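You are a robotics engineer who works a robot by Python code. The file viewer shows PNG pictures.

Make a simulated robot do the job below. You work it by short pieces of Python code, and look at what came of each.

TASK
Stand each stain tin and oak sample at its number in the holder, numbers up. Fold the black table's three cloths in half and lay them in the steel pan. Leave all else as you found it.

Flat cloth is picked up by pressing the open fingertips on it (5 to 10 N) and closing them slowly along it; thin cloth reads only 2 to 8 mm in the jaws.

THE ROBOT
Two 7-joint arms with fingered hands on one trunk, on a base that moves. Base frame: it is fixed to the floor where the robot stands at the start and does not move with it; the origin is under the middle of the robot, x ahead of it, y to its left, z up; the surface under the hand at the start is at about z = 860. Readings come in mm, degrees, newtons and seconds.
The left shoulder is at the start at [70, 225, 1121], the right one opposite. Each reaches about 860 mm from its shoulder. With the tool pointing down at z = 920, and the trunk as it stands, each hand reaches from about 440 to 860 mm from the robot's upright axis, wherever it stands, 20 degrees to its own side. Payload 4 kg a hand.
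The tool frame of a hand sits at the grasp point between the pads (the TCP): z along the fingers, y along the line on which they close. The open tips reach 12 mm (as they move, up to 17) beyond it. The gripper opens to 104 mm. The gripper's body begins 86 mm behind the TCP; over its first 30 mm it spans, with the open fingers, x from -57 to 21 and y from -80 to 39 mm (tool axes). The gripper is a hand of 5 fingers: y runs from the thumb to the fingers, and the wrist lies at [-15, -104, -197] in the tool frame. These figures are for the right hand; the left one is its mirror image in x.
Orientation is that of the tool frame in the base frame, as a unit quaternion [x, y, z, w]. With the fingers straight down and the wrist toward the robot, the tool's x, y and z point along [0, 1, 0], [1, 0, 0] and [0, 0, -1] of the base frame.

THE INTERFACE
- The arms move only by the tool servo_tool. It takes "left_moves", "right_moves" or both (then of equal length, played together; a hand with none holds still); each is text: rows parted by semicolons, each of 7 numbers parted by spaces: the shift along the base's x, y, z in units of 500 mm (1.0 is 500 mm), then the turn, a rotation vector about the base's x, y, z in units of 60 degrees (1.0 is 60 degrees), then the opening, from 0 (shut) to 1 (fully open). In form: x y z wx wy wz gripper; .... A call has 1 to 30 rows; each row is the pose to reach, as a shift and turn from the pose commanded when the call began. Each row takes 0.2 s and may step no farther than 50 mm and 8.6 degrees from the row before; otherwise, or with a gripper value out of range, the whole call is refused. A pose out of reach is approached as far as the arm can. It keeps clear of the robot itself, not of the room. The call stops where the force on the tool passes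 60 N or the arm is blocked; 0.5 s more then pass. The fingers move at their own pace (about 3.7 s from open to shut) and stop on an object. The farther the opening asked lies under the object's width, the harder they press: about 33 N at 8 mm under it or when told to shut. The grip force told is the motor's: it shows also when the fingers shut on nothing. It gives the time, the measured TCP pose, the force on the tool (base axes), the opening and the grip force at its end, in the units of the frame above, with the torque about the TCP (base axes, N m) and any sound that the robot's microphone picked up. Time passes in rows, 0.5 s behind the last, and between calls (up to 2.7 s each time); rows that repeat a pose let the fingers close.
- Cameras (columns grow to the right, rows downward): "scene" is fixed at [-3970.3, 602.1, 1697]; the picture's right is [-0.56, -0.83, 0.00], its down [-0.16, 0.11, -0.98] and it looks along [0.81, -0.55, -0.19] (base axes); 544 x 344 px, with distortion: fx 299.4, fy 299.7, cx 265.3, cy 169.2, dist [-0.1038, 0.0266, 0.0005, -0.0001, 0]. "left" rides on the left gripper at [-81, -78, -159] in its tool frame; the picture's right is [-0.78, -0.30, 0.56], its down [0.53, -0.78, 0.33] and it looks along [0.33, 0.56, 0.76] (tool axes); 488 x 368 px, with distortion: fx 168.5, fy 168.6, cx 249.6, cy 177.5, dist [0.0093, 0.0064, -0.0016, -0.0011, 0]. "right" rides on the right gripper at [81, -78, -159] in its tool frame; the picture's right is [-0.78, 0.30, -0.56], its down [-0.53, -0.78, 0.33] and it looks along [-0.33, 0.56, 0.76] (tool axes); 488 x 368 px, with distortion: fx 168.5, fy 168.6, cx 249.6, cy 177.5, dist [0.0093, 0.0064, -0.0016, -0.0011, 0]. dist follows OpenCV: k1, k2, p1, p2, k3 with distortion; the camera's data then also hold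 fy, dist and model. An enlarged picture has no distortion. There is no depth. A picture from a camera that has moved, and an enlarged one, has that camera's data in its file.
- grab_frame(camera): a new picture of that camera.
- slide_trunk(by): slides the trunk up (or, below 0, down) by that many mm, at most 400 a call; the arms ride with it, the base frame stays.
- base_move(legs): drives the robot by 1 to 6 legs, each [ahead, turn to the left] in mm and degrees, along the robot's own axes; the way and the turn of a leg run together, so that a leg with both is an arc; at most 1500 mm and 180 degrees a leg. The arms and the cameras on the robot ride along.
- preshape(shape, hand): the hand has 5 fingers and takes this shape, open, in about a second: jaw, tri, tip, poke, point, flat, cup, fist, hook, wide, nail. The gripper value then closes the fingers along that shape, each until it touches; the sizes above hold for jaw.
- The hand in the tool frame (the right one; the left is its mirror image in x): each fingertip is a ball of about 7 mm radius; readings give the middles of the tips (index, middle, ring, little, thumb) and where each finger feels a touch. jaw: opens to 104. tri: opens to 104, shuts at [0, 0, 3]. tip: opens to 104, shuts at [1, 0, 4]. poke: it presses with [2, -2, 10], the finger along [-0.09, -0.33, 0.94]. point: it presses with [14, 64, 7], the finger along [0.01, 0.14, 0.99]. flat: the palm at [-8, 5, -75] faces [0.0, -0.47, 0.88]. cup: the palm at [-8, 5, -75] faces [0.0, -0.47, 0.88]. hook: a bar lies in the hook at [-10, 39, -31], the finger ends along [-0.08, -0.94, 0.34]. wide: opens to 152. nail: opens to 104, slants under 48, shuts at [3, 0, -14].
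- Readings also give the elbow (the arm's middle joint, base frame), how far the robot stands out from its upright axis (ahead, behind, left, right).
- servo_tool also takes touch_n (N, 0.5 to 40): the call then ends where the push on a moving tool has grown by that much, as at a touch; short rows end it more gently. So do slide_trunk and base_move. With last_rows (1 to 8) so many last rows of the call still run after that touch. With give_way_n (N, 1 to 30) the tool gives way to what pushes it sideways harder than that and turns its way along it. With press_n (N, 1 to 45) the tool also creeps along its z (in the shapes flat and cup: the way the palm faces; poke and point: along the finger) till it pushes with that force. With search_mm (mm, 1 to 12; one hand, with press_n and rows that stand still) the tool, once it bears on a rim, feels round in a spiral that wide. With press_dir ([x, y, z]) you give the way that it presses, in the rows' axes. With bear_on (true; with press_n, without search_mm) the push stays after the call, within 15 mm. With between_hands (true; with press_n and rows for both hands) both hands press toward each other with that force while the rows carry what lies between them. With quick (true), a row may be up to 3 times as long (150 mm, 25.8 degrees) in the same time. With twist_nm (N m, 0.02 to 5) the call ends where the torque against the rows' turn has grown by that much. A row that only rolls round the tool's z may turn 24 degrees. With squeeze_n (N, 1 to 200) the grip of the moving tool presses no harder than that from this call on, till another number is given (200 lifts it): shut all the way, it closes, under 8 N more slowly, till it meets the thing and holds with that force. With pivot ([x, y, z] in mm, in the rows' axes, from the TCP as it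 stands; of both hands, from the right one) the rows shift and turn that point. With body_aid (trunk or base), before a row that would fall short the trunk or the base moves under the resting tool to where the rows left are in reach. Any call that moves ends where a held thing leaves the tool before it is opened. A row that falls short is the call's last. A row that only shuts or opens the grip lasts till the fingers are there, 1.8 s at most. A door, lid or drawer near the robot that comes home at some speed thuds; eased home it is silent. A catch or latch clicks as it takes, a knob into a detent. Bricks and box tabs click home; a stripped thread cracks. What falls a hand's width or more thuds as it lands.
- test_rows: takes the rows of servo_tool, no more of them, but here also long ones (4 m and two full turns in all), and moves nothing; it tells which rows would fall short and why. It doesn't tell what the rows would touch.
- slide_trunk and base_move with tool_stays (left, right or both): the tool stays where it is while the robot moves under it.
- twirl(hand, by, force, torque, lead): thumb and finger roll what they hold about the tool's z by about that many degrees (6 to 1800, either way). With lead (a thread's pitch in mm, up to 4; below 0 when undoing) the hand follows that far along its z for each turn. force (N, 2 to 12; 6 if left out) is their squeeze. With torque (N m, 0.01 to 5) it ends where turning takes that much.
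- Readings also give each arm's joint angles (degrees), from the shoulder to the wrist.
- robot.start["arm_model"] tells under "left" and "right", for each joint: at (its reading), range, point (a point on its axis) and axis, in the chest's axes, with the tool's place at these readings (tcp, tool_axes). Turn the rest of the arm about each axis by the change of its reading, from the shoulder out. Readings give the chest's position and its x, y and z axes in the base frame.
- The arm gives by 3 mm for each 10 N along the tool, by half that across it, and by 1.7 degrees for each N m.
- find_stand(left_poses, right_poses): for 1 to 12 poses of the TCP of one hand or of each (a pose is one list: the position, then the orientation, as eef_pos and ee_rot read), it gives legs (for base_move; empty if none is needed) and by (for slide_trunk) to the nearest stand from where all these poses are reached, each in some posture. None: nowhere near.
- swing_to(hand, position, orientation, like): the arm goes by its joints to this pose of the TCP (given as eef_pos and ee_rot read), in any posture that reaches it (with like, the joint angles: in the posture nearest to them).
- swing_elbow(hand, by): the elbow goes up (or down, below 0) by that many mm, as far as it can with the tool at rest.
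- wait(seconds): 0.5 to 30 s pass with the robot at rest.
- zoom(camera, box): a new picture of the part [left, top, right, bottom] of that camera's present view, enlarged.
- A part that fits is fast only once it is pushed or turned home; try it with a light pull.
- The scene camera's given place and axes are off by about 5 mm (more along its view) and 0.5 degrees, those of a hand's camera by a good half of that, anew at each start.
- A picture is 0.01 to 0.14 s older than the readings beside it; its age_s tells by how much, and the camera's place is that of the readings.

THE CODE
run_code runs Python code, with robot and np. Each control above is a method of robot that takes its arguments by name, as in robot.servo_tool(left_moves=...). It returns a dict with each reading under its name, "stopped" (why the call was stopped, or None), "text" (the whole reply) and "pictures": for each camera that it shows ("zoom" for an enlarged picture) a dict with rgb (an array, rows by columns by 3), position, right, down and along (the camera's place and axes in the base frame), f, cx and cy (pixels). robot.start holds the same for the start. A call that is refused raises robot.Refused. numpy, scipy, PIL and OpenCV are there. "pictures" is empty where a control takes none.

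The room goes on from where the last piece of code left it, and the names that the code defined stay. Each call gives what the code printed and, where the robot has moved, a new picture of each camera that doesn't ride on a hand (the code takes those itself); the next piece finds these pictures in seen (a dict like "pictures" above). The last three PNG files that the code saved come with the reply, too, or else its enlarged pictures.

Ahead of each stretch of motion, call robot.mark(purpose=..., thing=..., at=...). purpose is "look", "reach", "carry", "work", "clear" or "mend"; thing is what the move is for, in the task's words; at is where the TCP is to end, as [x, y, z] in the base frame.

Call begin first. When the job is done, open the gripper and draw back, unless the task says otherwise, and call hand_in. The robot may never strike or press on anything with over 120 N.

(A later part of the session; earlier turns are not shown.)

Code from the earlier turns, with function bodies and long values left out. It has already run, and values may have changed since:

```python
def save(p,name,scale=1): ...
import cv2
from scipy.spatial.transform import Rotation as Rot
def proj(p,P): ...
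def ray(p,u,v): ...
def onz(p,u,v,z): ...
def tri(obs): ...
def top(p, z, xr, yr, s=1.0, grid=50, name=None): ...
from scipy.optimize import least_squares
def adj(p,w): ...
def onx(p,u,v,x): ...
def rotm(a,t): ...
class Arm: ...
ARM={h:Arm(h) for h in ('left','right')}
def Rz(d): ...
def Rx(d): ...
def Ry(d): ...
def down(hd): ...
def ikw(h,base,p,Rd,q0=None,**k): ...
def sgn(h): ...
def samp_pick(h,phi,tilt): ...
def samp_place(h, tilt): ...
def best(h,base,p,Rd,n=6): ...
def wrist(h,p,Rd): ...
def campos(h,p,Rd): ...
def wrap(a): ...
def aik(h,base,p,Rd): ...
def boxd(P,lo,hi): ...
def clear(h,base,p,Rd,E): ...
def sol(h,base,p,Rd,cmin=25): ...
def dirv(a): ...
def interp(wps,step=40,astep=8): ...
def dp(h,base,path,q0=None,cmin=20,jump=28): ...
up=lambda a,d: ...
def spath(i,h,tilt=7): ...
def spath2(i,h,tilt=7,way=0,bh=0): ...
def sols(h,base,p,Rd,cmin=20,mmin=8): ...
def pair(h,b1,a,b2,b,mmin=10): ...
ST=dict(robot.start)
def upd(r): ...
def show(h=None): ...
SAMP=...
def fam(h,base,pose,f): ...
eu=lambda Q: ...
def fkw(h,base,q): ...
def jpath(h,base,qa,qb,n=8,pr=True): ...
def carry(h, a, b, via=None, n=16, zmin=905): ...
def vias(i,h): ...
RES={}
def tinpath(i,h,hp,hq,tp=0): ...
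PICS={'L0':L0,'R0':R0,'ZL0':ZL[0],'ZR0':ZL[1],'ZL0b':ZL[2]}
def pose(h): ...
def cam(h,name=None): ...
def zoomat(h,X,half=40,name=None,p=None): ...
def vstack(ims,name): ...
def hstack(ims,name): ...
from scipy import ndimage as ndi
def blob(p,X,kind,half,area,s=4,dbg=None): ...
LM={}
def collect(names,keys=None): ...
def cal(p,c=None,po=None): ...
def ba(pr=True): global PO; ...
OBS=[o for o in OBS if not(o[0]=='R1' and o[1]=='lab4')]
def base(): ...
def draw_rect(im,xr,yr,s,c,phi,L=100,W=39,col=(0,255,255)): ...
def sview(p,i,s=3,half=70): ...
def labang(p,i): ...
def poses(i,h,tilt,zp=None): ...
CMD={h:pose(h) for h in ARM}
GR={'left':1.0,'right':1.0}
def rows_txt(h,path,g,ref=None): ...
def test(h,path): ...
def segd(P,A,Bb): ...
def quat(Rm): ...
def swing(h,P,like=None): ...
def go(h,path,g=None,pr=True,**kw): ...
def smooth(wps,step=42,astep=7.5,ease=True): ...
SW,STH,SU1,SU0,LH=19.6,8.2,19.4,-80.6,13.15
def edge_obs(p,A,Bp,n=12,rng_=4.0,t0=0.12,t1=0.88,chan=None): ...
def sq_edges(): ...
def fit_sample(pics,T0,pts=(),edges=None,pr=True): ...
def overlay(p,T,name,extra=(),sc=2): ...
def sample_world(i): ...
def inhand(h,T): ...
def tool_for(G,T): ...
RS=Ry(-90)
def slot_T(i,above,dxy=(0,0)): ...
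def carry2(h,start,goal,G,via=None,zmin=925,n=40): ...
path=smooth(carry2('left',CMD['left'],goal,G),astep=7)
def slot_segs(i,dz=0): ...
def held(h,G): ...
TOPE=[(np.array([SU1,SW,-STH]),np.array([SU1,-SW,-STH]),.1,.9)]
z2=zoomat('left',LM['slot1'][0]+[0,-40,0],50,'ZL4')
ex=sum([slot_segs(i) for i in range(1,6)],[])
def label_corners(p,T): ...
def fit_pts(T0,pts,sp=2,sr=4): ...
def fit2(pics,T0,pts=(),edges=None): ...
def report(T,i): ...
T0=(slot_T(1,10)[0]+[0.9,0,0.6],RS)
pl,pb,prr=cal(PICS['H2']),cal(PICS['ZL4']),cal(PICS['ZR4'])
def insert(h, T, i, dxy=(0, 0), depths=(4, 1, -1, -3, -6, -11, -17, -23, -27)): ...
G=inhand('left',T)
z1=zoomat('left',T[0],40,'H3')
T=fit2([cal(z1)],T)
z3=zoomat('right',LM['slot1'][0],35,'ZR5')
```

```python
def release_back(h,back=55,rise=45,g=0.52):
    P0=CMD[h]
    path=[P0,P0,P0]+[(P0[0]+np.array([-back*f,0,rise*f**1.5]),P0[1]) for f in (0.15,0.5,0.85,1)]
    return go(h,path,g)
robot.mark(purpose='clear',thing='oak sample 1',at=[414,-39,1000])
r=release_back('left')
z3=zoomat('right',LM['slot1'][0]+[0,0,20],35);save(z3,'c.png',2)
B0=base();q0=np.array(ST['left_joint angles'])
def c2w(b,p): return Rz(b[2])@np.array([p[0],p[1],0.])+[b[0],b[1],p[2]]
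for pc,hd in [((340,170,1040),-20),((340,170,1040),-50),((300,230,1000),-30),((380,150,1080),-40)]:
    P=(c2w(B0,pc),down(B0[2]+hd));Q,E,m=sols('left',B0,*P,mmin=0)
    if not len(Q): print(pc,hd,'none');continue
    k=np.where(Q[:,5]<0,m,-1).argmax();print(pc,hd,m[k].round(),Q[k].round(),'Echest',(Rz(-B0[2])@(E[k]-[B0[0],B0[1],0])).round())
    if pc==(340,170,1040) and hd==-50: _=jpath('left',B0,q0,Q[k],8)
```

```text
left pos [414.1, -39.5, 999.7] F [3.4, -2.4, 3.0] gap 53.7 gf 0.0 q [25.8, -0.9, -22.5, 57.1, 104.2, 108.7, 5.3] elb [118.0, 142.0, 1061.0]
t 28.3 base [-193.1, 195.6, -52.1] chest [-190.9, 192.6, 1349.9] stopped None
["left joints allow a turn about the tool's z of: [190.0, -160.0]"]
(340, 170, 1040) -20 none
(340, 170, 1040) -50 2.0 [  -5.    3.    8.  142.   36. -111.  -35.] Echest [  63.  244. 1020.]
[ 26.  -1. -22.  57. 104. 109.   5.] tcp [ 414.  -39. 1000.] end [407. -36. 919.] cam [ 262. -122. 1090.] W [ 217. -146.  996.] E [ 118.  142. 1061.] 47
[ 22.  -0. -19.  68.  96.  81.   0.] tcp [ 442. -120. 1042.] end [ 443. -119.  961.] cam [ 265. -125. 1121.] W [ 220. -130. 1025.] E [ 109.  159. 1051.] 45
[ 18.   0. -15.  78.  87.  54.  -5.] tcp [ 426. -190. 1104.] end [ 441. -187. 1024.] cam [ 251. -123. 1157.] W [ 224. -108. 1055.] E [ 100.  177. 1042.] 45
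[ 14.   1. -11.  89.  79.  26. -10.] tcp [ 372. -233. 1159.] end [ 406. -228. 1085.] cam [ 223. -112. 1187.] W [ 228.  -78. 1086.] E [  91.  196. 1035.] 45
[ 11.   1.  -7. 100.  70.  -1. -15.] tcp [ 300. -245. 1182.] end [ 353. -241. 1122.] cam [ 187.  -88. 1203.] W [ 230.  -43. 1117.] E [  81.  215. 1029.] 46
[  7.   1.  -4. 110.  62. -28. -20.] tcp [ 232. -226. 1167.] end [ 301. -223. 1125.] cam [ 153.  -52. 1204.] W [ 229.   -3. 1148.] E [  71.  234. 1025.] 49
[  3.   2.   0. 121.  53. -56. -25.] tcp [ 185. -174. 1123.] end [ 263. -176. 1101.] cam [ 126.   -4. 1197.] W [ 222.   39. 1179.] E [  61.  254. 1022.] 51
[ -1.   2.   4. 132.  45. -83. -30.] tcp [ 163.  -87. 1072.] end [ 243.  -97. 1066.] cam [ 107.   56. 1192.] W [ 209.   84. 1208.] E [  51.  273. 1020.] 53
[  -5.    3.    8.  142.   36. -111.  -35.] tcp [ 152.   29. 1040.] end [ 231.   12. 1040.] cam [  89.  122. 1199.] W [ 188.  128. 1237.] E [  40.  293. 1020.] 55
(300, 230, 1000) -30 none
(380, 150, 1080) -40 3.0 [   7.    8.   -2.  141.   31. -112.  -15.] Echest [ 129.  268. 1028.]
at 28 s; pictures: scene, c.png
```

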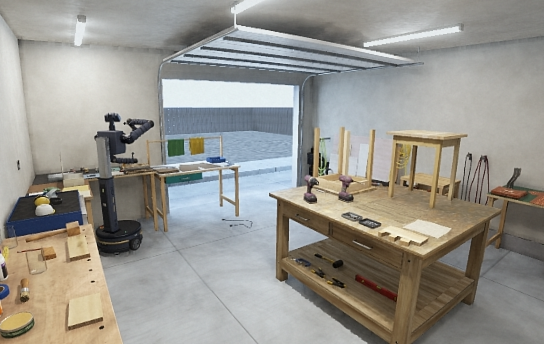

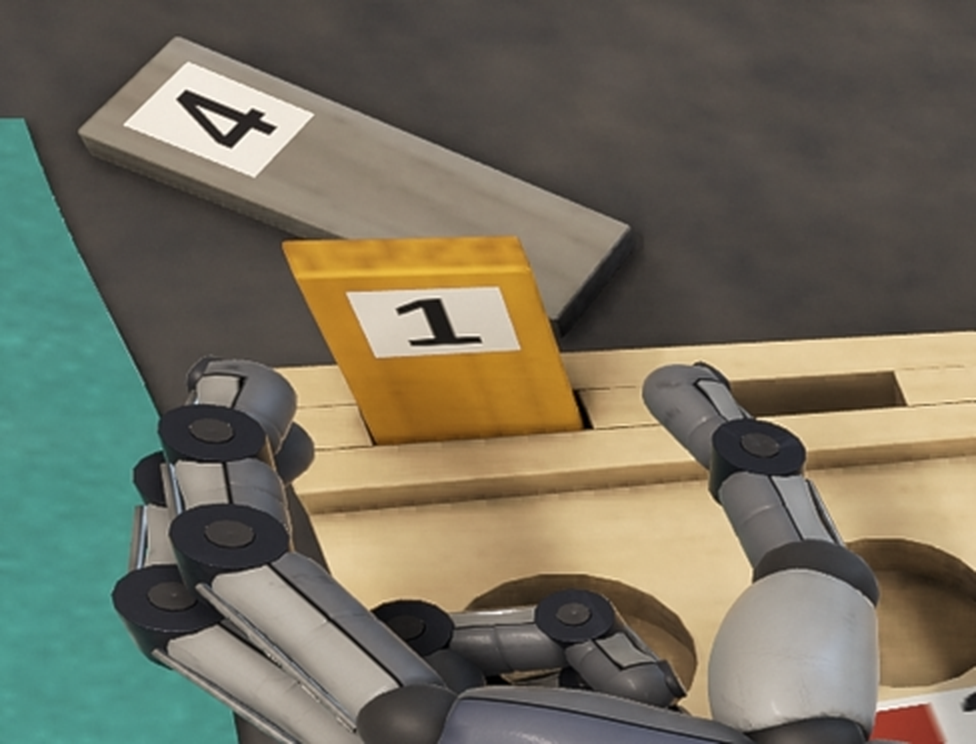

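```python
def hand_pts(h,x,Rm):
    s=sgn(h);P=np.array([[0,45,5],[0,-45,5],[-50*s,40,-40],[20*s,55,-50],[-50*s,-40,-100],[20*s,-65,-90],[95*s,-90,-170],[-15*s,-104,-197]],float)
    return x+P@Rm.T
rng=np.random.default_rng(1);cands=[]
for n in range(30000):
    q=np.array([rng.uniform(-60,40),rng.uniform(0,50),rng.uniform(-60,60),rng.uniform(90,132),rng.uniform(30,130),rng.uniform(-100,100),rng.uniform(-60,60)])
    x,Rm,ps,_=ARM['left'].fk(q);H=hand_pts('left',x,Rm)
    if np.linalg.norm(H[:,:2],axis=1).max()>440 or np.linalg.norm(ps[3,:2])>400 or H[:,2].min()<-350 or H[:,1].min()<60: continue
    if boxd(np.r_[H,[ps[5]]],[-130,-150,-190],[110,150,70]).min()<90 or boxd(H,[0,150,-60],[130,290,60]).min()<60: continue
    cands.append((np.linalg.norm((q-q0)*[1.4,1.4,1.2,1.2,.8,.8,.6]),q))
cands.sort(key=lambda c:c[0])
for c,q in cands[:8]:
    x,Rm,ps,_=ARM['left'].fk(q);print(round(c),q.round(),x.round(),'z',Rm[:,2].round(1),'E',ps[3].round())
_=jpath('left',B0,q0,cands[0][1],8)
```

```text
94 [ 36.   3. -29. 117.  37.  91.  33.] [292. 208. 128.] z [-0.5  0.1  0.9] E [ 277.  230. -257.]
99 [ -0.  13. -43. 115.  45.  85.  23.] [366. 148. -64.] z [ 0.5 -0.1  0.9] E [  82.  285. -325.]
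100 [ 29.   7. -38. 119.  36.  83.  44.] [294. 159. 112.] z [-0.4 -0.1  0.9] E [ 245.  252. -279.]
103 [ 27.   9. -41. 123.  32.  96.  30.] [251. 177.  75.] z [-0.4  0.1  0.9] E [ 232.  262. -286.]
104 [ -9.  11. -42. 104.  31. 100.  58.] [ 286.  135. -133.] z [ 0.1 -0.2  1. ] E [  36.  273. -325.]
106 [ 20.   6. -39. 129.  45.  96.  54.] [262. 234.  48.] z [-0.4  0.3  0.8] E [ 195.  249. -305.]
106 [  4.  16. -26. 128.  45.  96. -13.] [308. 282.  13.] z [0.3 0.4 0.9] E [ 108.  305. -318.]
108 [ 21.   9. -23. 128.  37.  66.  19.] [319. 197. 142.] z [ 0.  -0.2  1. ] E [ 205.  271. -298.]
[ 26.  -1. -22.  57. 104. 109.   5.] tcp [ 414.  -39. 1000.] end [407. -36. 919.] cam [ 262. -122. 1090.] W [ 217. -146.  996.] E [ 118.  142. 1061.] 47
[ 27.  -0. -23.  65.  96. 107.   9.] tcp [ 416.  -64. 1080.] end [ 429.  -73. 1001.] cam [ 241. -124. 1142.] W [ 216. -158. 1044.] E [ 123.  138. 1064.] 49
[ 28.  -0. -24.  72.  87. 104.  12.] tcp [ 406.  -77. 1163.] end [ 435.  -97. 1090.] cam [ 217. -117. 1188.] W [ 212. -164. 1092.] E [ 129.  135. 1068.] 52
[ 30.   0. -25.  80.  79. 102.  16.] tcp [ 383.  -75. 1242.] end [ 426. -107. 1181.] cam [ 191. -105. 1227.] W [ 205. -164. 1140.] E [ 134.  131. 1072.] 54
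[ 31.   1. -26.  87.  71. 100.  19.] tcp [ 349.  -61. 1314.] end [ 403. -101. 1270.] cam [ 164.  -87. 1259.] W [ 194. -158. 1185.] E [ 140.  128. 1076.] 57
[ 32.   1. -26.  94.  62.  98.  23.] tcp [ 306.  -35. 1376.] end [ 368.  -81. 1351.] cam [ 138.  -66. 1284.] W [ 181. -146. 1228.] E [ 145.  125. 1080.] 59
[ 33.   2. -27. 102.  54.  96.  26.] tcp [ 258.    1. 1425.] end [ 322.  -48. 1420.] cam [ 113.  -42. 1302.] W [ 166. -128. 1268.] E [ 150.  122. 1084.] 61
[ 35.   2. -28. 109.  45.  93.  30.] tcp [ 206.   44. 1459.] end [ 270.   -4. 1474.] cam [  91.  -18. 1314.] W [ 149. -106. 1303.] E [ 156.  118. 1088.] 64
[ 36.   3. -29. 117.  37.  91.  33.] tcp [ 153.   90. 1477.] end [ 213.   47. 1511.] cam [  71.    8. 1321.] W [ 132.  -79. 1333.] E [ 161.  115. 1092.] 66
at 28 s; pictures: none, as the robot has not moved
```

```python
cands=[]
for n in range(40000):
    q=np.array([rng.uniform(-55,40),rng.uniform(0,60),rng.uniform(-60,80),rng.uniform(90,132),rng.uniform(20,130),rng.uniform(-103,-40),rng.uniform(-60,60)])
    x,Rm,ps,_=ARM['left'].fk(q)
    if Rm[2,2]>-0.75: continue
    H=hand_pts('left',x,Rm)
    if np.linalg.norm(H[:,:2],axis=1).max()>450 or np.linalg.norm(ps[3,:2])>410 or H[:,2].min()<-365 or H[:,1].min()<40: continue
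    if boxd(np.r_[H,[ps[5]]],[-130,-150,-190],[110,150,70]).min()<80 or boxd(H,[0,150,-60],[130,290,60]).min()<60: continue
    cands.append((np.linalg.norm((q-q0)*[1.4,1.4,1.2,1.2,.8,.8,.6]),q))
cands.sort(key=lambda c:c[0]);print(len(cands))
for c,q in cands[:8]:
    x,Rm,ps,_=ARM['left'].fk(q);print(round(c),q.round(),x.round(),'z',Rm[:,2].round(1),'E',ps[3].round())
_=jpath('left',B0,q0,cands[0][1],8)
```

```text
6
181 [-11.  29.  -2. 130.  89. -65. -47.] [ 347.   88. -275.] z [ 0.1 -0.6 -0.8] E [  37.  386. -286.]
187 [  0.  30.  -9. 127.  74. -85.  10.] [ 325.   96. -307.] z [-0.5 -0.5 -0.8] E [  90.  386. -288.]
195 [-14.   5.  12. 124.  72. -90. -39.] [ 332.  105. -340.] z [-0.1 -0.6 -0.8] E [  12.  256. -324.]
199 [  -7.   13.   -1.  127.   71. -102.  -21.] [ 281.   92. -332.] z [-0.4 -0.4 -0.8] E [  51.  301. -321.]
202 [  -5.    4.   17.  130.   75. -100.  -32.] [ 345.  123. -273.] z [-0.1 -0.6 -0.8] E [  59.  254. -329.]
202 [-35.  22.  28. 131. 103. -67. -55.] [ 305.  204. -285.] z [ 0.2 -0.6 -0.8] E [ -91.  357. -257.]
[ 26.  -1. -22.  57. 104. 109.   5.] tcp [ 414.  -39. 1000.] end [407. -36. 919.] cam [ 262. -122. 1090.] W [ 217. -146.  996.] E [ 118.  142. 1061.] 47
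[ 21.   3. -20.  66. 102.  87.  -1.] tcp [ 455.  -78. 1006.] end [449. -72. 925.] cam [ 286. -107. 1098.] W [ 234. -112. 1005.] E [ 121.  174. 1049.] 54
[ 17.   7. -17.  75. 100.  65.  -8.] tcp [ 468. -121. 1030.] end [ 469. -109.  949.] cam [ 294.  -94. 1113.] W [ 249.  -77. 1018.] E [ 124.  207. 1041.] 62
[ 12.  10. -15.  84.  98.  44. -14.] tcp [ 448. -157. 1063.] end [ 463. -141.  985.] cam [ 283.  -79. 1132.] W [ 259.  -40. 1035.] E [ 127.  241. 1036.] 72
[  8.  14. -12.  93.  97.  22. -21.] tcp [ 397. -180. 1095.] end [ 431. -163. 1023.] cam [ 256.  -57. 1149.] W [ 264.   -4. 1057.] E [ 128.  274. 1035.] 84
[  3.  18. -10. 102.  95.   0. -27.] tcp [ 322. -182. 1115.] end [ 376. -171. 1055.] cam [ 218.  -24. 1160.] W [ 264.   31. 1081.] E [ 130.  308. 1037.] 94
[ -1.  22.  -7. 111.  93. -21. -34.] tcp [ 237. -158. 1117.] end [ 305. -161. 1073.] cam [ 178.   21. 1164.] W [ 258.   64. 1109.] E [ 132.  340. 1042.] 105
[ -6.  26.  -5. 120.  91. -43. -40.] tcp [ 155. -106. 1101.] end [ 229. -128. 1076.] cam [ 144.   78. 1164.] W [ 246.   95. 1138.] E [ 134.  372. 1051.] 116
[-11.  29.  -2. 130.  89. -65. -47.] tcp [  92.  -27. 1075.] end [ 158.  -73. 1065.] cam [ 123.  142. 1166.] W [ 228.  124. 1168.] E [ 136.  401. 1063.] 126
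at 28 s; pictures: none, as the robot has not moved
```

```python
qf=np.array([-8,27,0,129,85,-70,-35.]);qm=np.array([15,18,-15,120,92,45,-10.])
pp=[]
for f in np.linspace(0,1,41):
    q=(1-f)**2*q0+2*f*(1-f)*qm+f*f*qf;x,Rm,ps=fkw('left',B0,q);pp.append((x,Rm))
    if round(f*40)%4==0:
        H=hand_pts('left',x,Rm);print(q.round(),x.round(),'S1 clear',boxd(H,[470,-60,860],[484,-16,972]).min().round(),'zmax',H[:,2].max().round())
off=CMD['left'][0]-pp[0][0];pp=[(x+off,Rm) for x,Rm in pp]
path=smooth([CMD['left']]+pp[1:],step=46,astep=8.2);print(len(path),test('left',path))
x,Rm,ps,_=ARM['left'].fk(qf);print(hand_pts('left',x,Rm).round(),ps[3])
```

```text
[ 26.  -1. -22.  57. 104. 109.   5.] [ 414.  -39. 1000.] S1 clear 62.0 zmax 1104.0
[ 24.   3. -21.  69. 102.  95.   2.] [ 450.  -66. 1049.] S1 clear 57.0 zmax 1147.0
[ 21.   6. -19.  80. 100.  81.  -1.] [ 467.  -90. 1109.] S1 clear 82.0 zmax 1186.0
[ 18.  10. -17.  90.  97.  66.  -5.] [ 462. -113. 1170.] S1 clear 143.0 zmax 1219.0
[ 15.  13. -15.  99.  95.  50.  -8.] [ 435. -134. 1224.] S1 clear 198.0 zmax 1244.0
[ 12.  16. -13. 107.  93.  32. -12.] [ 387. -151. 1261.] S1 clear 235.0 zmax 1289.0
[  8.  18. -11. 113.  91.  14. -17.] [ 326. -162. 1273.] S1 clear 266.0 zmax 1316.0
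[  5.  21.  -8. 119.  90.  -6. -21.] [ 258. -161. 1256.] S1 clear 288.0 zmax 1314.0
[  1.  23.  -6. 123.  88. -26. -25.] [ 193. -144. 1211.] S1 clear 301.0 zmax 1282.0
[ -4.  25.  -3. 127.  86. -48. -30.] [ 140. -101. 1147.] S1 clear 306.0 zmax 1224.0
[ -8.  27.   0. 129.  85. -70. -35.] [ 105.  -29. 1078.] S1 clear 309.0 zmax 1193.0
25 every row is in reach
[[ 377.   61. -252.]
 [ 336.  126. -300.]
 [ 419.  109. -231.]
 [ 363.   79. -197.]
 [ 383.  202. -225.]
 [ 309.  189. -228.]
 [ 230.  227. -157.]
 [ 322.  293. -171.]] [  48.8  374.6 -293.9]
at 28 s; pictures: scene
```

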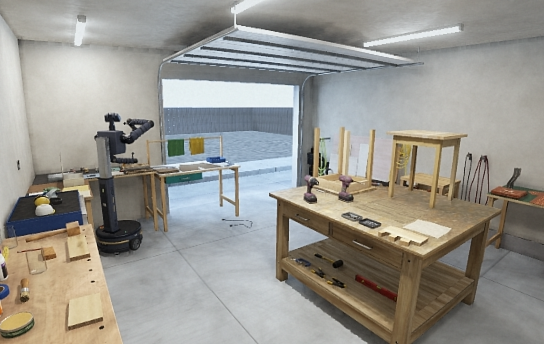

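```python
qm=np.array([12,16,-15,103,95,45,-10.]);pp=[];cl=[]
for f in np.linspace(0,1,41):
    q=(1-f)**2*q0+2*f*(1-f)*qm+f*f*qf;x,Rm,ps=fkw('left',B0,q);pp.append((x,Rm))
    H=np.r_[hand_pts('left',x,Rm),[x]];cl.append(boxd(H,[470,-60,860],[484,-16,972]).min())
print(min(cl),max(p[2] for p,_ in pp))
off=CMD['left'][0]-pp[0][0];pp=[(x+off,Rm) for x,Rm in pp]
path=smooth([CMD['left']]+pp[1:],step=46,astep=8.2);t=test('left',path);print(len(path),t)
if min(cl)>35 and t.startswith('every'):
    robot.mark(purpose='clear',thing='oak sample 1',at=[float(x) for x in path[-1][0]])
    go('left',path)
    robot.mark(purpose='reach',thing='oak sample 5',at=[174,442,873])
    upd(robot.preshape(shape='tri',hand='right'));GR['right']=1.0;show()
    print(ST['stands out'],ST['right_fingertips'])
    save(cam('left'),'l.png',2)
```

```text
39.39582339430165 1194.8529480646873
24 every row is in reach
left pos [105.0, -28.9, 1077.7] F [1.8, 0.6, -0.5] gap 53.7 gf 0.0 q [85.8, 71.0, -123.7, 128.8, 18.0, 11.4, 57.6] elb [346.0, 368.0, 1330.0]
t 33.6 base [-193.1, 195.6, -52.1] chest [-190.9, 192.5, 1349.8] stopped None
["left joints allow a turn about the tool's z of: [240.0, -10.0]"]
left pos [105.4, -28.9, 1078.2] F [1.9, 0.2, -0.3] gap 53.7 gf 0.0 q [86.1, 71.0, -124.0, 128.7, 18.0, 11.5, 57.7] elb [346.0, 368.0, 1330.0]
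right pos [86.9, -149.6, 1333.6] F [-1.3, 0.3, -0.6] gap 102.3 gf 0.1 q [118.3, 19.3, -83.9, 112.4, -96.3, 96.1, -87.7] elb [-225.0, -276.0, 1502.0]
t 34.5 base [-193.1, 195.6, -52.1] chest [-190.9, 192.7, 1349.8] stopped None
[520.0, 270.0, 610.0, 370.0] [[7.4, 57.7, 2.4], [-8.5, 58.7, 4.5], [-24.9, -7.1, -52.4], [-35.6, -9.5, -54.2], [0.3, -58.7, 2.0]]
at 34 s; pictures: scene, l.png
```

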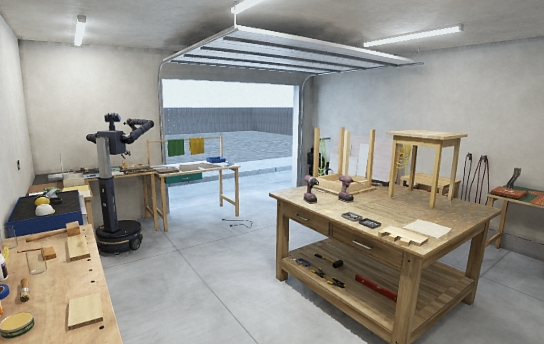

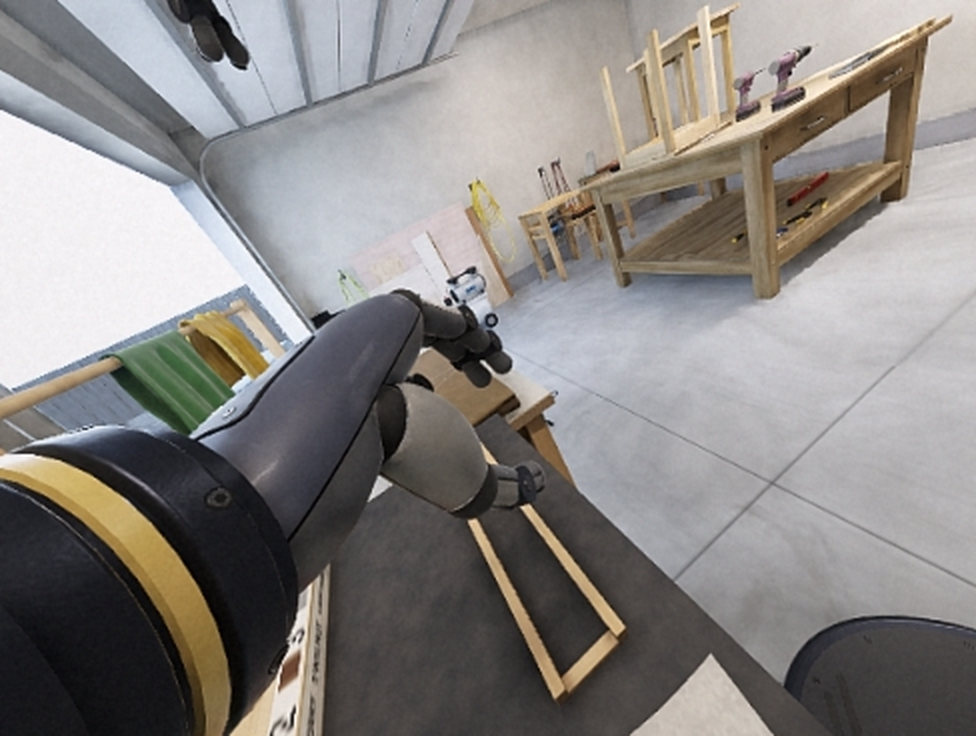

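```python
B0=base();Q,E,m=aik('left',B0,*pose('left'))
for q,e,mm in zip(Q[::3],E[::3],m[::3]): print(q.round(),(Rz(-B0[2])@(e-[B0[0],B0[1],0])).round(),mm.round())
def arm_pts(h,b,q):
    x,Rm,ps=fkw(h,b,q);t=np.linspace(0,1,8)[:,None]
    return np.r_[ps[1]+(ps[3]-ps[1])*t,ps[3]+(ps[5]-ps[3])*t],hand_pts(h,x,Rm)
def lidclear(h,b,q):
    A,H=arm_pts(h,b,q)
    f=lambda P:np.minimum(boxd(P,[-260,700,0],[30,725,1252]),boxd(P,[-260,505,0],[30,715,947])).min()
    return min(f(A)-52,f(H)-20)
for h in ARM: print(h,[round(lidclear(h,(B0[0],B0[1],bh,B0[3]+20),np.array(ST[h+'_joint angles']))) for bh in range(-50,66,10)])
```

```text
[ -6.   6.  11. 129.  77. -93. -39.] [  58.  262. 1021.] 15.0
[ -7.  16.   6. 129.  81. -82. -37.] [  50.  318. 1033.] 15.0
[ -8.  27.   0. 129.  85. -71. -35.] [  50.  372. 1055.] 15.0
[ -7.  37.  -6. 129.  90. -60. -35.] [  57.  422. 1085.] 15.0
[ -5.  47. -13. 129.  95. -49. -35.] [  70.  465. 1122.] 15.0
[  1.  57. -23. 129. 101. -38. -37.] [  90.  499. 1165.] 15.0
[ 12.  66. -39. 129. 110. -27. -43.] [ 115.  522. 1212.] 15.0
[ 36.  73. -68. 129. 128. -17. -57.] [ 145.  535. 1261.] 15.0
[  92.   70. -130.  129. -151.  -13. -133.] [ 200.  529. 1340.] 13.0
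[   1.  -14.   24.  129.   66. -114.  -46.] [  93.  151. 1028.] 1.0
[  -3.   -5.   17.  129.   72. -103.  -42.] [  72.  205. 1020.] 12.0
[  -6.    6.   11.  129. -103.   93.  141.] [  58.  262. 1021.] 15.0
[ -7.  16.   6. 129. -99.  82. 143.] [  50.  318. 1033.] 15.0
[ -8.  27.   0. 129. -95.  71. 145.] [  50.  372. 1055.] 15.0
[ -7.  37.  -6. 129. -90.  60. 145.] [  57.  422. 1085.] 15.0
[ -5.  47. -13. 129. -85.  49. 145.] [  70.  465. 1122.] 15.0
[  1.  57. -23. 129. -79.  38. 143.] [  90.  499. 1165.] 15.0
[ 12.  66. -39. 129. -70.  27. 137.] [ 115.  522. 1212.] 15.0
[ 36.  73. -68. 129. -52.  17. 123.] [ 145.  535. 1261.] 15.0
[  73.   73. -108.  129.   -9.   11.   83.] [ 177.  535. 1309.] 15.0
[  98.   67. -139.  129.   43.   15.   34.] [ 211.  524. 1355.] 8.0
[  -1.  -11.   21.  129. -112.  110.  136.] [  85.  169. 1024.] 5.0
[  -4.   -1.   15.  129. -107.  100.  139.] [  67.  224. 1019.] 15.0
[-65. 128.  17. 129.  74.  31.  10.] [ 268.  480. 1421.] 1.0
[-62. 139.   9. 129.  82.  42.   6.] [ 299.  441. 1451.] 4.0
left [357, 289, 213, 133, 65, 19, 1, -14, -19, -18, 9, 32]
right [614, 626, 636, 593, 538, 484, 432, 384, 317, 237, 163, 108]
at 34 s; pictures: none, as the robot has not moved
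```

```python
robot.mark(purpose='clear',thing='oak sample 1',at=[105,-29,1078])
r=upd(robot.swing_elbow(hand='left',by=-280));show('left');print(r['text'][-300:])
B0=base()
for h in ARM: print(h,[round(lidclear(h,(B0[0],B0[1],bh,B0[3]+20),np.array(ST[h+'_joint angles']))) for bh in range(-50,66,10)])
for bz in (1350,1381,1411):
  for bh in (40,46,52,58):
    b_=(B0[0],B0[1],bh,bz);vs=[]
    for i in (2,3,4,5):
        a,b=poses(i,'right',4);bestv=-1
        for nm,v in vias(i,'right')[:2]:
            r=dp('right',b_,carry('right',a,b,v),jump=32)
            if r[0]>bestv: bestv=r[0];RES[(bh,bz),i]=r[2]
        vs.append(round(bestv))
    print(bh,bz,vs,[round(dp('right',b_,tinpath(i,'right',45,-45),jump=32)[0]) for i in range(1,6)])
```

```text
left pos [105.3, -28.5, 1078.1] F [1.6, 1.4, 0.1] gap 53.7 gf 0.0 q [13.0, 66.9, -40.7, 128.6, -69.3, 26.1, 136.5] elb [293.0, 423.0, 1216.0]
t 37.0 base [-193.1, 195.6, -52.1] chest [-191.0, 193.0, 1350.7] stopped None
 -87.6]
right_elbow: [-225.0, -277.0, 1503.0]
trunk travel left (down, up): [-845.0, 95.0]
robot x, y, heading: [-193.1, 195.6, -52.1]
stands out: [520.0, 270.0, 600.0, 370.0]
chest position: [-191.0, 193.0, 1350.7]
chest axes: [[0.615, -0.7885, 0.0002], [0.7885, 0.615, -0.0002], [0.0, 0.0002, 1.0]]
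left [303, 219, 129, 35, -40, -52, -52, -52, -28, 4, 18, 31]
right [614, 626, 636, 592, 538, 483, 431, 384, 317, 237, 163, 108]
40 1350 [9, 35, 29, 12] [23, 22, -1, 24, -1]
46 1350 [14, 31, 30, 10] [20, 19, 27, 22, -1]
52 1350 [17, 28, 31, 9] [18, 17, 26, 21, -1]
58 1350 [19, 26, 31, 5] [17, 16, 26, 20, 20]
40 1381 [9, 37, 28, 18] [26, 19, -1, 27, -1]
46 1381 [13, 34, 31, 16] [24, 23, -1, 25, -1]
52 1381 [16, 31, 31, 13] [22, 21, 30, 24, -1]
58 1381 [19, 29, 31, 8] [20, 19, 29, 24, -1]
40 1411 [9, 39, 28, 18] [30, -1, -1, 31, -1]
46 1411 [12, 35, 30, 19] [27, 26, -1, 29, -1]
52 1411 [16, 33, 31, 15] [25, 24, 18, 28, -1]
58 1411 [18, 31, 31, 11] [24, 23, 33, 28, -1]
at 37 s; pictures: scene
```

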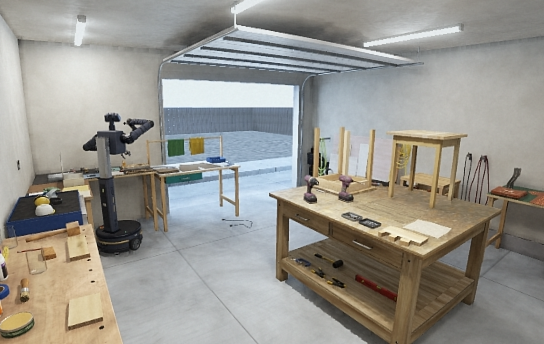

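```python
r=upd(robot.swing_elbow(hand='left',by=-170));show('left');print([l for l in r['text'].split('\n') if not l.startswith(('left_','right_'))])
B0=base()
for h in ARM: print(h,[round(lidclear(h,(B0[0],B0[1],bh,B0[3]+20),np.array(ST[h+'_joint angles']))) for bh in range(-50,66,10)])
```

```text
left pos [105.3, -29.1, 1078.3] F [1.3, 1.0, -0.5] gap 53.7 gf 0.0 q [-7.9, 24.1, 1.6, 128.6, -95.7, 73.1, 144.5] elb [123.0, 376.0, 1050.0]
t 38.9 base [-193.1, 195.6, -52.1] chest [-190.9, 192.6, 1350.9] stopped None
['time: 38.9', 'trunk travel left (down, up): [-845.0, 95.0]', 'robot x, y, heading: [-193.1, 195.6, -52.1]', 'stands out: [520.0, 270.0, 430.0, 370.0]', 'chest position: [-190.9, 192.6, 1350.9]', 'chest axes: [[0.615, -0.7885, -0.0002], [0.7885, 0.615, -0.0001], [0.0002, -0.0001, 1.0]]']
left [139, 96, 74, 71, 71, 71, 71, 69, 39, 23, 19, 32]
right [614, 627, 636, 593, 538, 484, 432, 384, 318, 238, 163, 108]
at 39 s; pictures: scene
```

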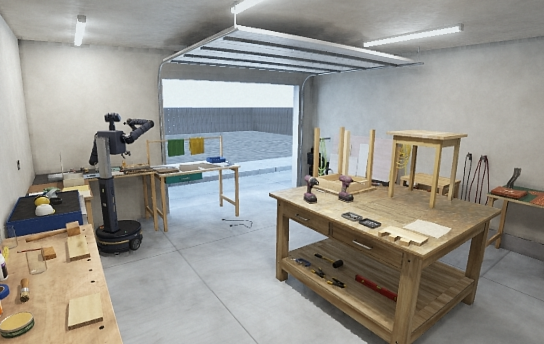

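```python
b_=(B0[0],B0[1],50,1381)
def dpf(h,base,path,f0,**k):
    Q,E,m=sols(h,base,*path[0],mmin=0);kk=f0(Q);best=(-1,0,None)
    for q in Q[kk][::3]:
        r=dp(h,base,path,q0=q,**k)
        if r[0]>best[0]: best=r
    return best
for i in (2,3,4,5):
    a,b=poses(i,'right',4)
    for nm,v in vias(i,'right')[:2]:
      for fn,f0 in (('j6>0 j5<0',lambda Q:(Q[:,5]>0)&(Q[:,4]<0)),('j6>0 j5>0',lambda Q:(Q[:,5]>0)&(Q[:,4]>0)),('j6<0',lambda Q:Q[:,5]<0)):
        r=dpf('right',b_,carry('right',a,b,v),f0,jump=25)
        if r[0]>0: print(i,nm,fn,round(r[0]));print(r[2][[0,5,10,14,-1]].round())
```

```text
2 d j6>0 j5>0 7
[[   9.  -10.   61.  100.  131.  105.  -86.   35.  173. 1058.]
 [  -3.   -8.   53.  117.  141.   99.  -77.   -1.  115. 1052.]
 [ -24.    0.   42.  119.  147.   79.  -47.  -38.   -0. 1073.]
 [ -30.    5.   40.  109.  132.   58.  -19.  -41.  -41. 1091.]
 [ -24.    8.   40.   82.   96.   45.   24.   -6.  -26. 1078.]]
2 d j6<0 16
[[  66.   -5.  128.  100.  -99.  -46.   78.  209.  337. 1238.]
 [  76.   -5.  131.  117.  -67.  -26.   49.  220.  353. 1287.]
 [  66.   -6.  131.  119.    4.  -27.    2.  200.  343. 1237.]
 [  51.   -7.  127.  109.   46.  -30.  -13.  166.  307. 1162.]
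 [  40.    2.  131.   82.   89.  -41.  -47.  178.  237. 1120.]]
3 d j6>0 j5>0 19
[[  65.   22.  126.   61.  103.   94.   -2.  304.  216. 1242.]
 [  64.    6.  105.   81.   98.   84.  -20.  255.  291. 1234.]
 [  17.   -2.   62.   99.  127.   85.  -24.   97.  179. 1067.]
 [ -15.    3.   51.  101.  131.   60.  -13.    5.   28. 1059.]
 [ -30.   14.   41.   76.   98.   43.   32.    4.  -69. 1099.]]
3 d j6<0 23
[[  -2.   53.    0.   61.   93.  -84. -121.  236.  -58. 1181.]
 [  -1.   76.  -25.   81.   88.  -79. -115.  281.  -90. 1293.]
 [   7.   85.  -52.   99.   54.  -84. -109.  289.  -96. 1340.]
 [  -9.   85.  -57.  101.   19.  -90. -104.  280. -106. 1337.]
 [ -33.   65.  -36.   76.  -22.  -88. -112.  208. -140. 1246.]]
3 90 j6>0 j5<0 30
[[  -2.   53.    0.   61.  -87.   84.   59.  236.  -58. 1181.]
 [ -34.   40.   40.   82.  -85.   63.   94.  118. -137. 1171.]
 [ -33.   21.   56.   66.  -35.   55.   85.   29. -105. 1123.]
 [ -36.   12.   48.   76.   35.   35.   62.  -21.  -88. 1114.]
 [ -26.   10.   47.   76.   92.   38.   32.   -1.  -47. 1087.]]
3 90 j6<0 26
[[  -2.   53.    0.   61.   93.  -84. -121.  236.  -58. 1181.]
 [ -30.   37.   44.   82.   89.  -69.  -85.  112. -120. 1151.]
 [ -13.   14.   84.   66.  105.  -73.  -81.   57.  -15. 1073.]
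 [  15.    6.  119.   76.   91.  -63.  -53.  116.  126. 1064.]
 [  25.    4.  119.   76.   97.  -31.  -40.  140.  174. 1079.]]
4 d j6<0 31
[[  10.   30.   38.   59.  -14.  -63.   50.  203.   39. 1109.]
 [  51.   12.  110.   86.  -21.  -39.  -20.  251.  232. 1177.]
 [  37.   10.  114.   93.   19.  -43.  -15.  205.  194. 1118.]
 [  24.    8.  115.   88.   51.  -34.   -8.  156.  153. 1081.]
 [  13.   10.  114.   67.  105.  -26.  -38.  125.  102. 1065.]]
5 d j6>0 j5>0 15
[[  -1.   -2.  -31.   97.  142.   89. -110.   19.  122. 1051.]
 [ -35.    6.  -10.  127.  129.   68.  -91.  -62.  -48. 1100.]
 [ -50.   -6.   32.  120.  117.   27.  -41. -148.  -66. 1155.]
 [ -22.   -7.   75.   96.  108.   -2.  -19.  -67.   25. 1073.]
 [  -1.   17.  106.   54.  129.  -23.  -48.  107.   17. 1072.]]
5 d j6<0 4
[[  68.   16. -123.   97.   39.  -89.  145.  274.  277. 1249.]
 [ -27.   29.  -27.  127.  -44.  -87.  107.   67.  -85. 1111.]
 [ -55.    3.   25.  120.  -65.  -37.  147. -122. -111. 1175.]
 [ -22.   -7.   75.   96.  -72.    2.  161.  -67.   25. 1073.]
 [  -1.   17.  106.   54.  -51.   23.  132.  107.   17. 1072.]]
at 39 s; pictures: none, as the robot has not moved
```

```python
robot.mark(purpose='reach',thing='oak sample 3',at=[428,121,872])
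r=upd(robot.base_move(legs=[[0,52]]));show()
cam('right','R5');zoomat('right',[440,-100,890],75,'ZR6');zoomat('right',[450,100,870],60,'ZR6b')
save(PICS['R5'],'r.png',2)
if not r['stopped']:
    r=upd(robot.base_move(legs=[[0,50]],tool_stays='right'));show()
for h in ARM: CMD[h]=pose(h)
save(cam('left','L6'),'l.png',2)
```

```text
left pos [162.4, 303.2, 1077.7] F [-0.3, 1.3, -0.4] gap 53.7 gf 0.0 q [-7.9, 24.2, 1.5, 128.5, -95.6, 73.0, 144.4] elb [-157.0, 555.0, 1050.0]
right pos [249.2, 217.8, 1333.3] F [-1.3, -1.0, -0.6] gap 102.3 gf 0.0 q [118.2, 19.3, -84.0, 112.6, -96.5, 96.1, -87.5] elb [170.0, -109.0, 1503.0]
t 41.9 base [-189.9, 195.9, 2.2] chest [-190.6, 192.1, 1350.8] stopped None
left pos [-7.0, 514.0, 1077.6] F [-1.5, 0.8, -1.7] gap 53.7 gf 0.0 q [-7.9, 24.4, 1.4, 128.4, -95.5, 72.7, 144.2] elb [-413.0, 482.0, 1051.0]
right pos [249.1, 216.7, 1333.2] F [0.3, -1.1, -1.3] gap 102.3 gf 0.1 q [144.2, 68.5, -98.5, 141.7, -80.0, 115.1, -72.2] elb [289.0, -69.0, 1462.0]
t 48.7 base [-190.4, 192.0, 45.5] chest [-190.7, 192.7, 1351.2] stopped None
at 49 s; pictures: scene, r.png, l.png
```

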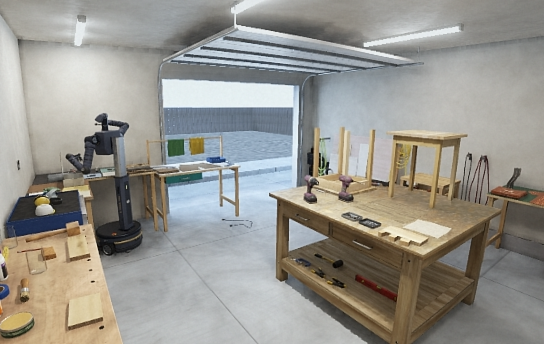

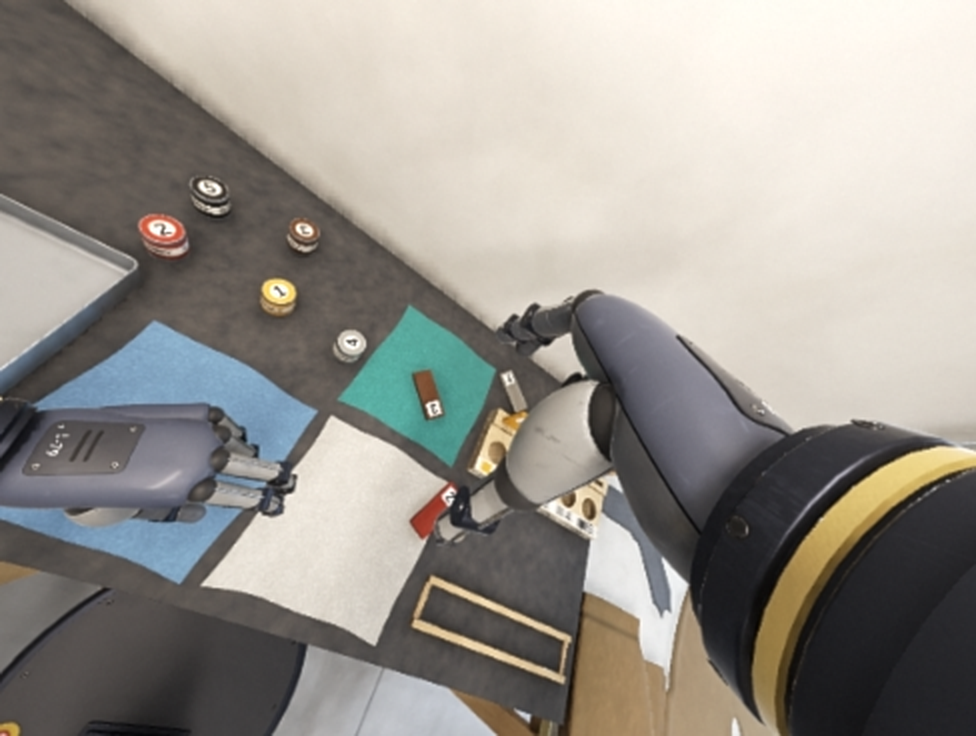

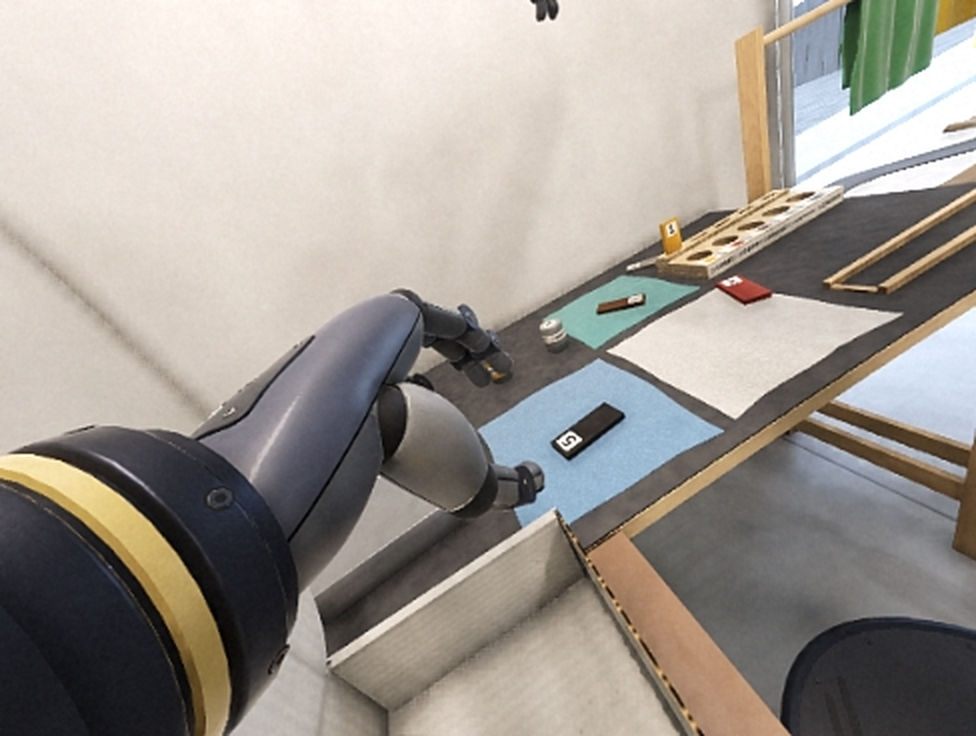

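```python
print([l for l in r['text'].split('\n') if not l.startswith(('left_','right_'))])
cam('right','R6');zoomat('right',[490,520,916],65,'ZR7');zoomat('right',[180,420,870],50,'ZR7b');zoomat('left',[180,420,870],40,'ZL6');zoomat('left',[400,0,870],55,'ZL6b')
LM.pop('lab1');OBS=[o for o in OBS if o[1]!='lab1'] if False else OBS
LM['lab1']=[np.array([592.9,343.5,868.6]),'white',(26,26),1e9]
for k in LM:
    if k.startswith('lab') and k!='lab1': LM[k][3]=26.4**2
LM['slot1'][3]=1e9
collect(['ZL4','ZR4','R5','ZR6b','ZR6','ZR7','ZR7b','ZL6','ZL6b']);ba()
for i in (2,3,4,5): SAMP[i]=(LM[f'lab{i}'][0][:2]-31*dirv(SAMP[i][1])[:2],SAMP[i][1])
def approach(h,a,hd_via=None):
    return [up(a,90),a]
def yawpath(h,P1,way):
    """long rows from the present pose to P1, turning the stated way round (+1 left, -1 right)"""
    P0=CMD[h];rv=Rot.from_matrix(P1[1]@P0[1].T).as_rotvec()
    if rv[2]*way<0: rv=rv*(1-2*np.pi/np.linalg.norm(rv))
    n=int(np.ceil(np.degrees(np.linalg.norm(rv))/60))
    return [(P0[0]+(P1[0]-P0[0])*k/n,Rot.from_rotvec(rv*k/n).as_matrix()@P0[1]) for k in range(1,n+1)]
for i,way in ((3,1),(2,-1),(4,-1),(5,1)):
    a,b=poses(i,'right',4)
    ap=yawpath('right',up(a,90),way)+[a]
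    print(i,'approach',test('right',ap))
    for nm,v in vias(i,'right'): print('   ',nm,test('right',ap+carry('right',a,b,v,n=8)))
```

```text
['time: 48.7', 'trunk travel left (down, up): [-846.0, 94.0]', 'robot x, y, heading: [-190.4, 192.0, 45.5]', 'stands out: [420.0, 270.0, 430.0, 590.0]', 'chest position: [-190.7, 192.7, 1351.2]', 'chest axes: [[0.7062, 0.708, -0.0001], [-0.708, 0.7062, 0.0001], [0.0001, 0.0, 1.0]]', 'cut short: leg 1']
ZL4
ZR4
R5 lab2[-0.1  4.1]623 lab3[0.3 0.8]789 sq5[-0.1 -1.1]539 tin3[-0.2  0.7]550 tin4[-0.1  0.3]551 tin5[-0.2  0.5]545
ZR6b lab3[0.2 0.7]706 sq4[0.2 0.7]440 lab4[0.2 0.7]751 tin4[-0.1  0.2]520
ZR6 lab3[0.1 0.7]713 sq4[0.1 0.7]444 lab4[0.2 0.7]769 sq5[0.1 1.2]411 tin4[-0.2  0.2]521
ZR7 tin1[ 0.9 -0.3]526 tin3[1.  0.1]530 tin4[ 1.  -0.4]523 tin5[ 0.7 -0.3]528
ZR7b lab5[ 0.7 -0.4]689
ZL6 lab5[-1.6  1.2]680
ZL6b sq1[-1.2  1.8]434 slot2[-1.8  2.3]487 sq2[-1.1  2. ]434 lab2[-1.3  2.2]678 slot3[-1.9  1.8]499 sq3[-1.3  2. ]441 lab3[-1.5  1.7]688 slot4[-2.   2.4]484 sq4[-1.1  2.5]455 lab4[-1.7  2. ]774 slot5[-2.1  2. ]476 sq5[-1.4  2.5]436
cal {'left': [-0.87, 1.21, 0.43, 0.08, 0.23, 0.19], 'right': [1.48, 1.85, 0.2, 0.01, 0.12, 0.13]} po [-0.42, -0.32] rms 0.32
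lab1 [593.1 343.3 868.5] 8 | lab2 [296.   14.4 870.2] 7 | lab3 [427.8 121.3 869.5] 7 | lab4 [592.5 -11.5 868.4] 8 | lab5 [173.7 441.9 869.7] 4 | slot1 [476.5 -38.2 900.2] 8 | slot2 [ 476.5 -108.2  900.1] 7 | slot3 [ 476.4 -178.1  900.1] 7 | slot4 [ 476.4 -248.   900.1] 8 | slot5 [ 476.3 -317.9  900.1] 7 | sq1 [371.8 -24.  890.5] 8 | sq2 [371.8 -94.2 890.5] 8 | sq3 [ 371.7 -163.8  890.5] 7 | sq4 [ 371.7 -234.   890.5] 8 | sq5 [ 371.6 -303.9  890.5] 8 | tin1 [439.3 449.4 916.7] 6 | tin3 [564.8 492.5 916.7] 6 | tin4 [431.9 316.9 916.7] 10 | tin5 [524.5 618.6 916.7] 5 | 
3 approach right hand would fall short: row 1, 2, 3, 4 (row 1: joint 4 at its end (1 is at the shoulder); short by 124.0 mm and 39.0 degrees; another posture of the arm reaches the last pose; with body_aid the robot looks for a place from which the rows are in reach)
    d right hand would fall short: row 1, 2, 3, 4, 5, 6, 7, 8, 9, 10, 11, 12, 13, 14, 15, 16 (row 1: joint 4 at its end (1 is at the shoulder); short by 124.0 mm and 39.0 degrees; another posture of the arm reaches the last pose; with body_aid the robot looks for a place from which the rows are in reach)
    90 right hand would fall short: row 1, 2, 3, 4, 5, 6, 7, 8, 9 (row 1: joint 4 at its end (1 is at the shoulder); short by 124.0 mm and 39.0 degrees; another posture of the arm reaches the last pose; with body_aid the robot looks for a place from which the rows are in reach)
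    30 right hand would fall short: row 1, 2, 3, 4, 5, 6, 7, 8, 9, 12, 13, 14, 15, 16 (row 1: joint 4 at its end (1 is at the shoulder); short by 124.0 mm and 39.0 degrees; another posture of the arm reaches the last pose; with body_aid the robot looks for a place from which the rows are in reach)
2 approach right hand would fall short: row 1, 2, 3 (row 1: joint 4, 6 at its end (1 is at the shoulder); short by 190.0 mm and 52.0 degrees; another posture of the arm reaches the last pose; with body_aid the robot looks for a place from which the rows are in reach)
    d right hand would fall short: row 1, 2, 3, 4, 5, 6, 7, 8, 9, 10, 11, 12, 13, 14, 15 (row 1: joint 4, 6 at its end (1 is at the shoulder); short by 190.0 mm and 52.0 degrees; another posture of the arm reaches the last pose; with body_aid the robot looks for a place from which the rows are in reach)
4 approach every row is in reach
    d right hand would fall short: row 7, 8, 9, 10, 11, 12, 13, 14 (row 7: joint 5 at its end (1 is at the shoulder); short by 17.0 mm and 6.0 degrees; another posture of the arm reaches the last pose; with body_aid the robot looks for a place from which the rows are in reach)
5 approach right hand would fall short: row 1 (row 1: joint 4 at its end (1 is at the shoulder); short by 405.0 mm and 6.0 degrees; another posture of the arm reaches the last pose; with body_aid the robot looks for a place from which the rows are in reach)
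    d right hand would fall short: row 1, 7, 8, 9, 10, 11, 12, 13, 14 (row 1: joint 4 at its end (1 is at the shoulder); short by 405.0 mm and 6.0 degrees; another posture of the arm reaches the last pose; with body_aid the robot looks for a place from which the rows are in reach)
at 49 s; pictures: scene, 110_zoom.png, 112_zoom.png, 114_zoom.png
```

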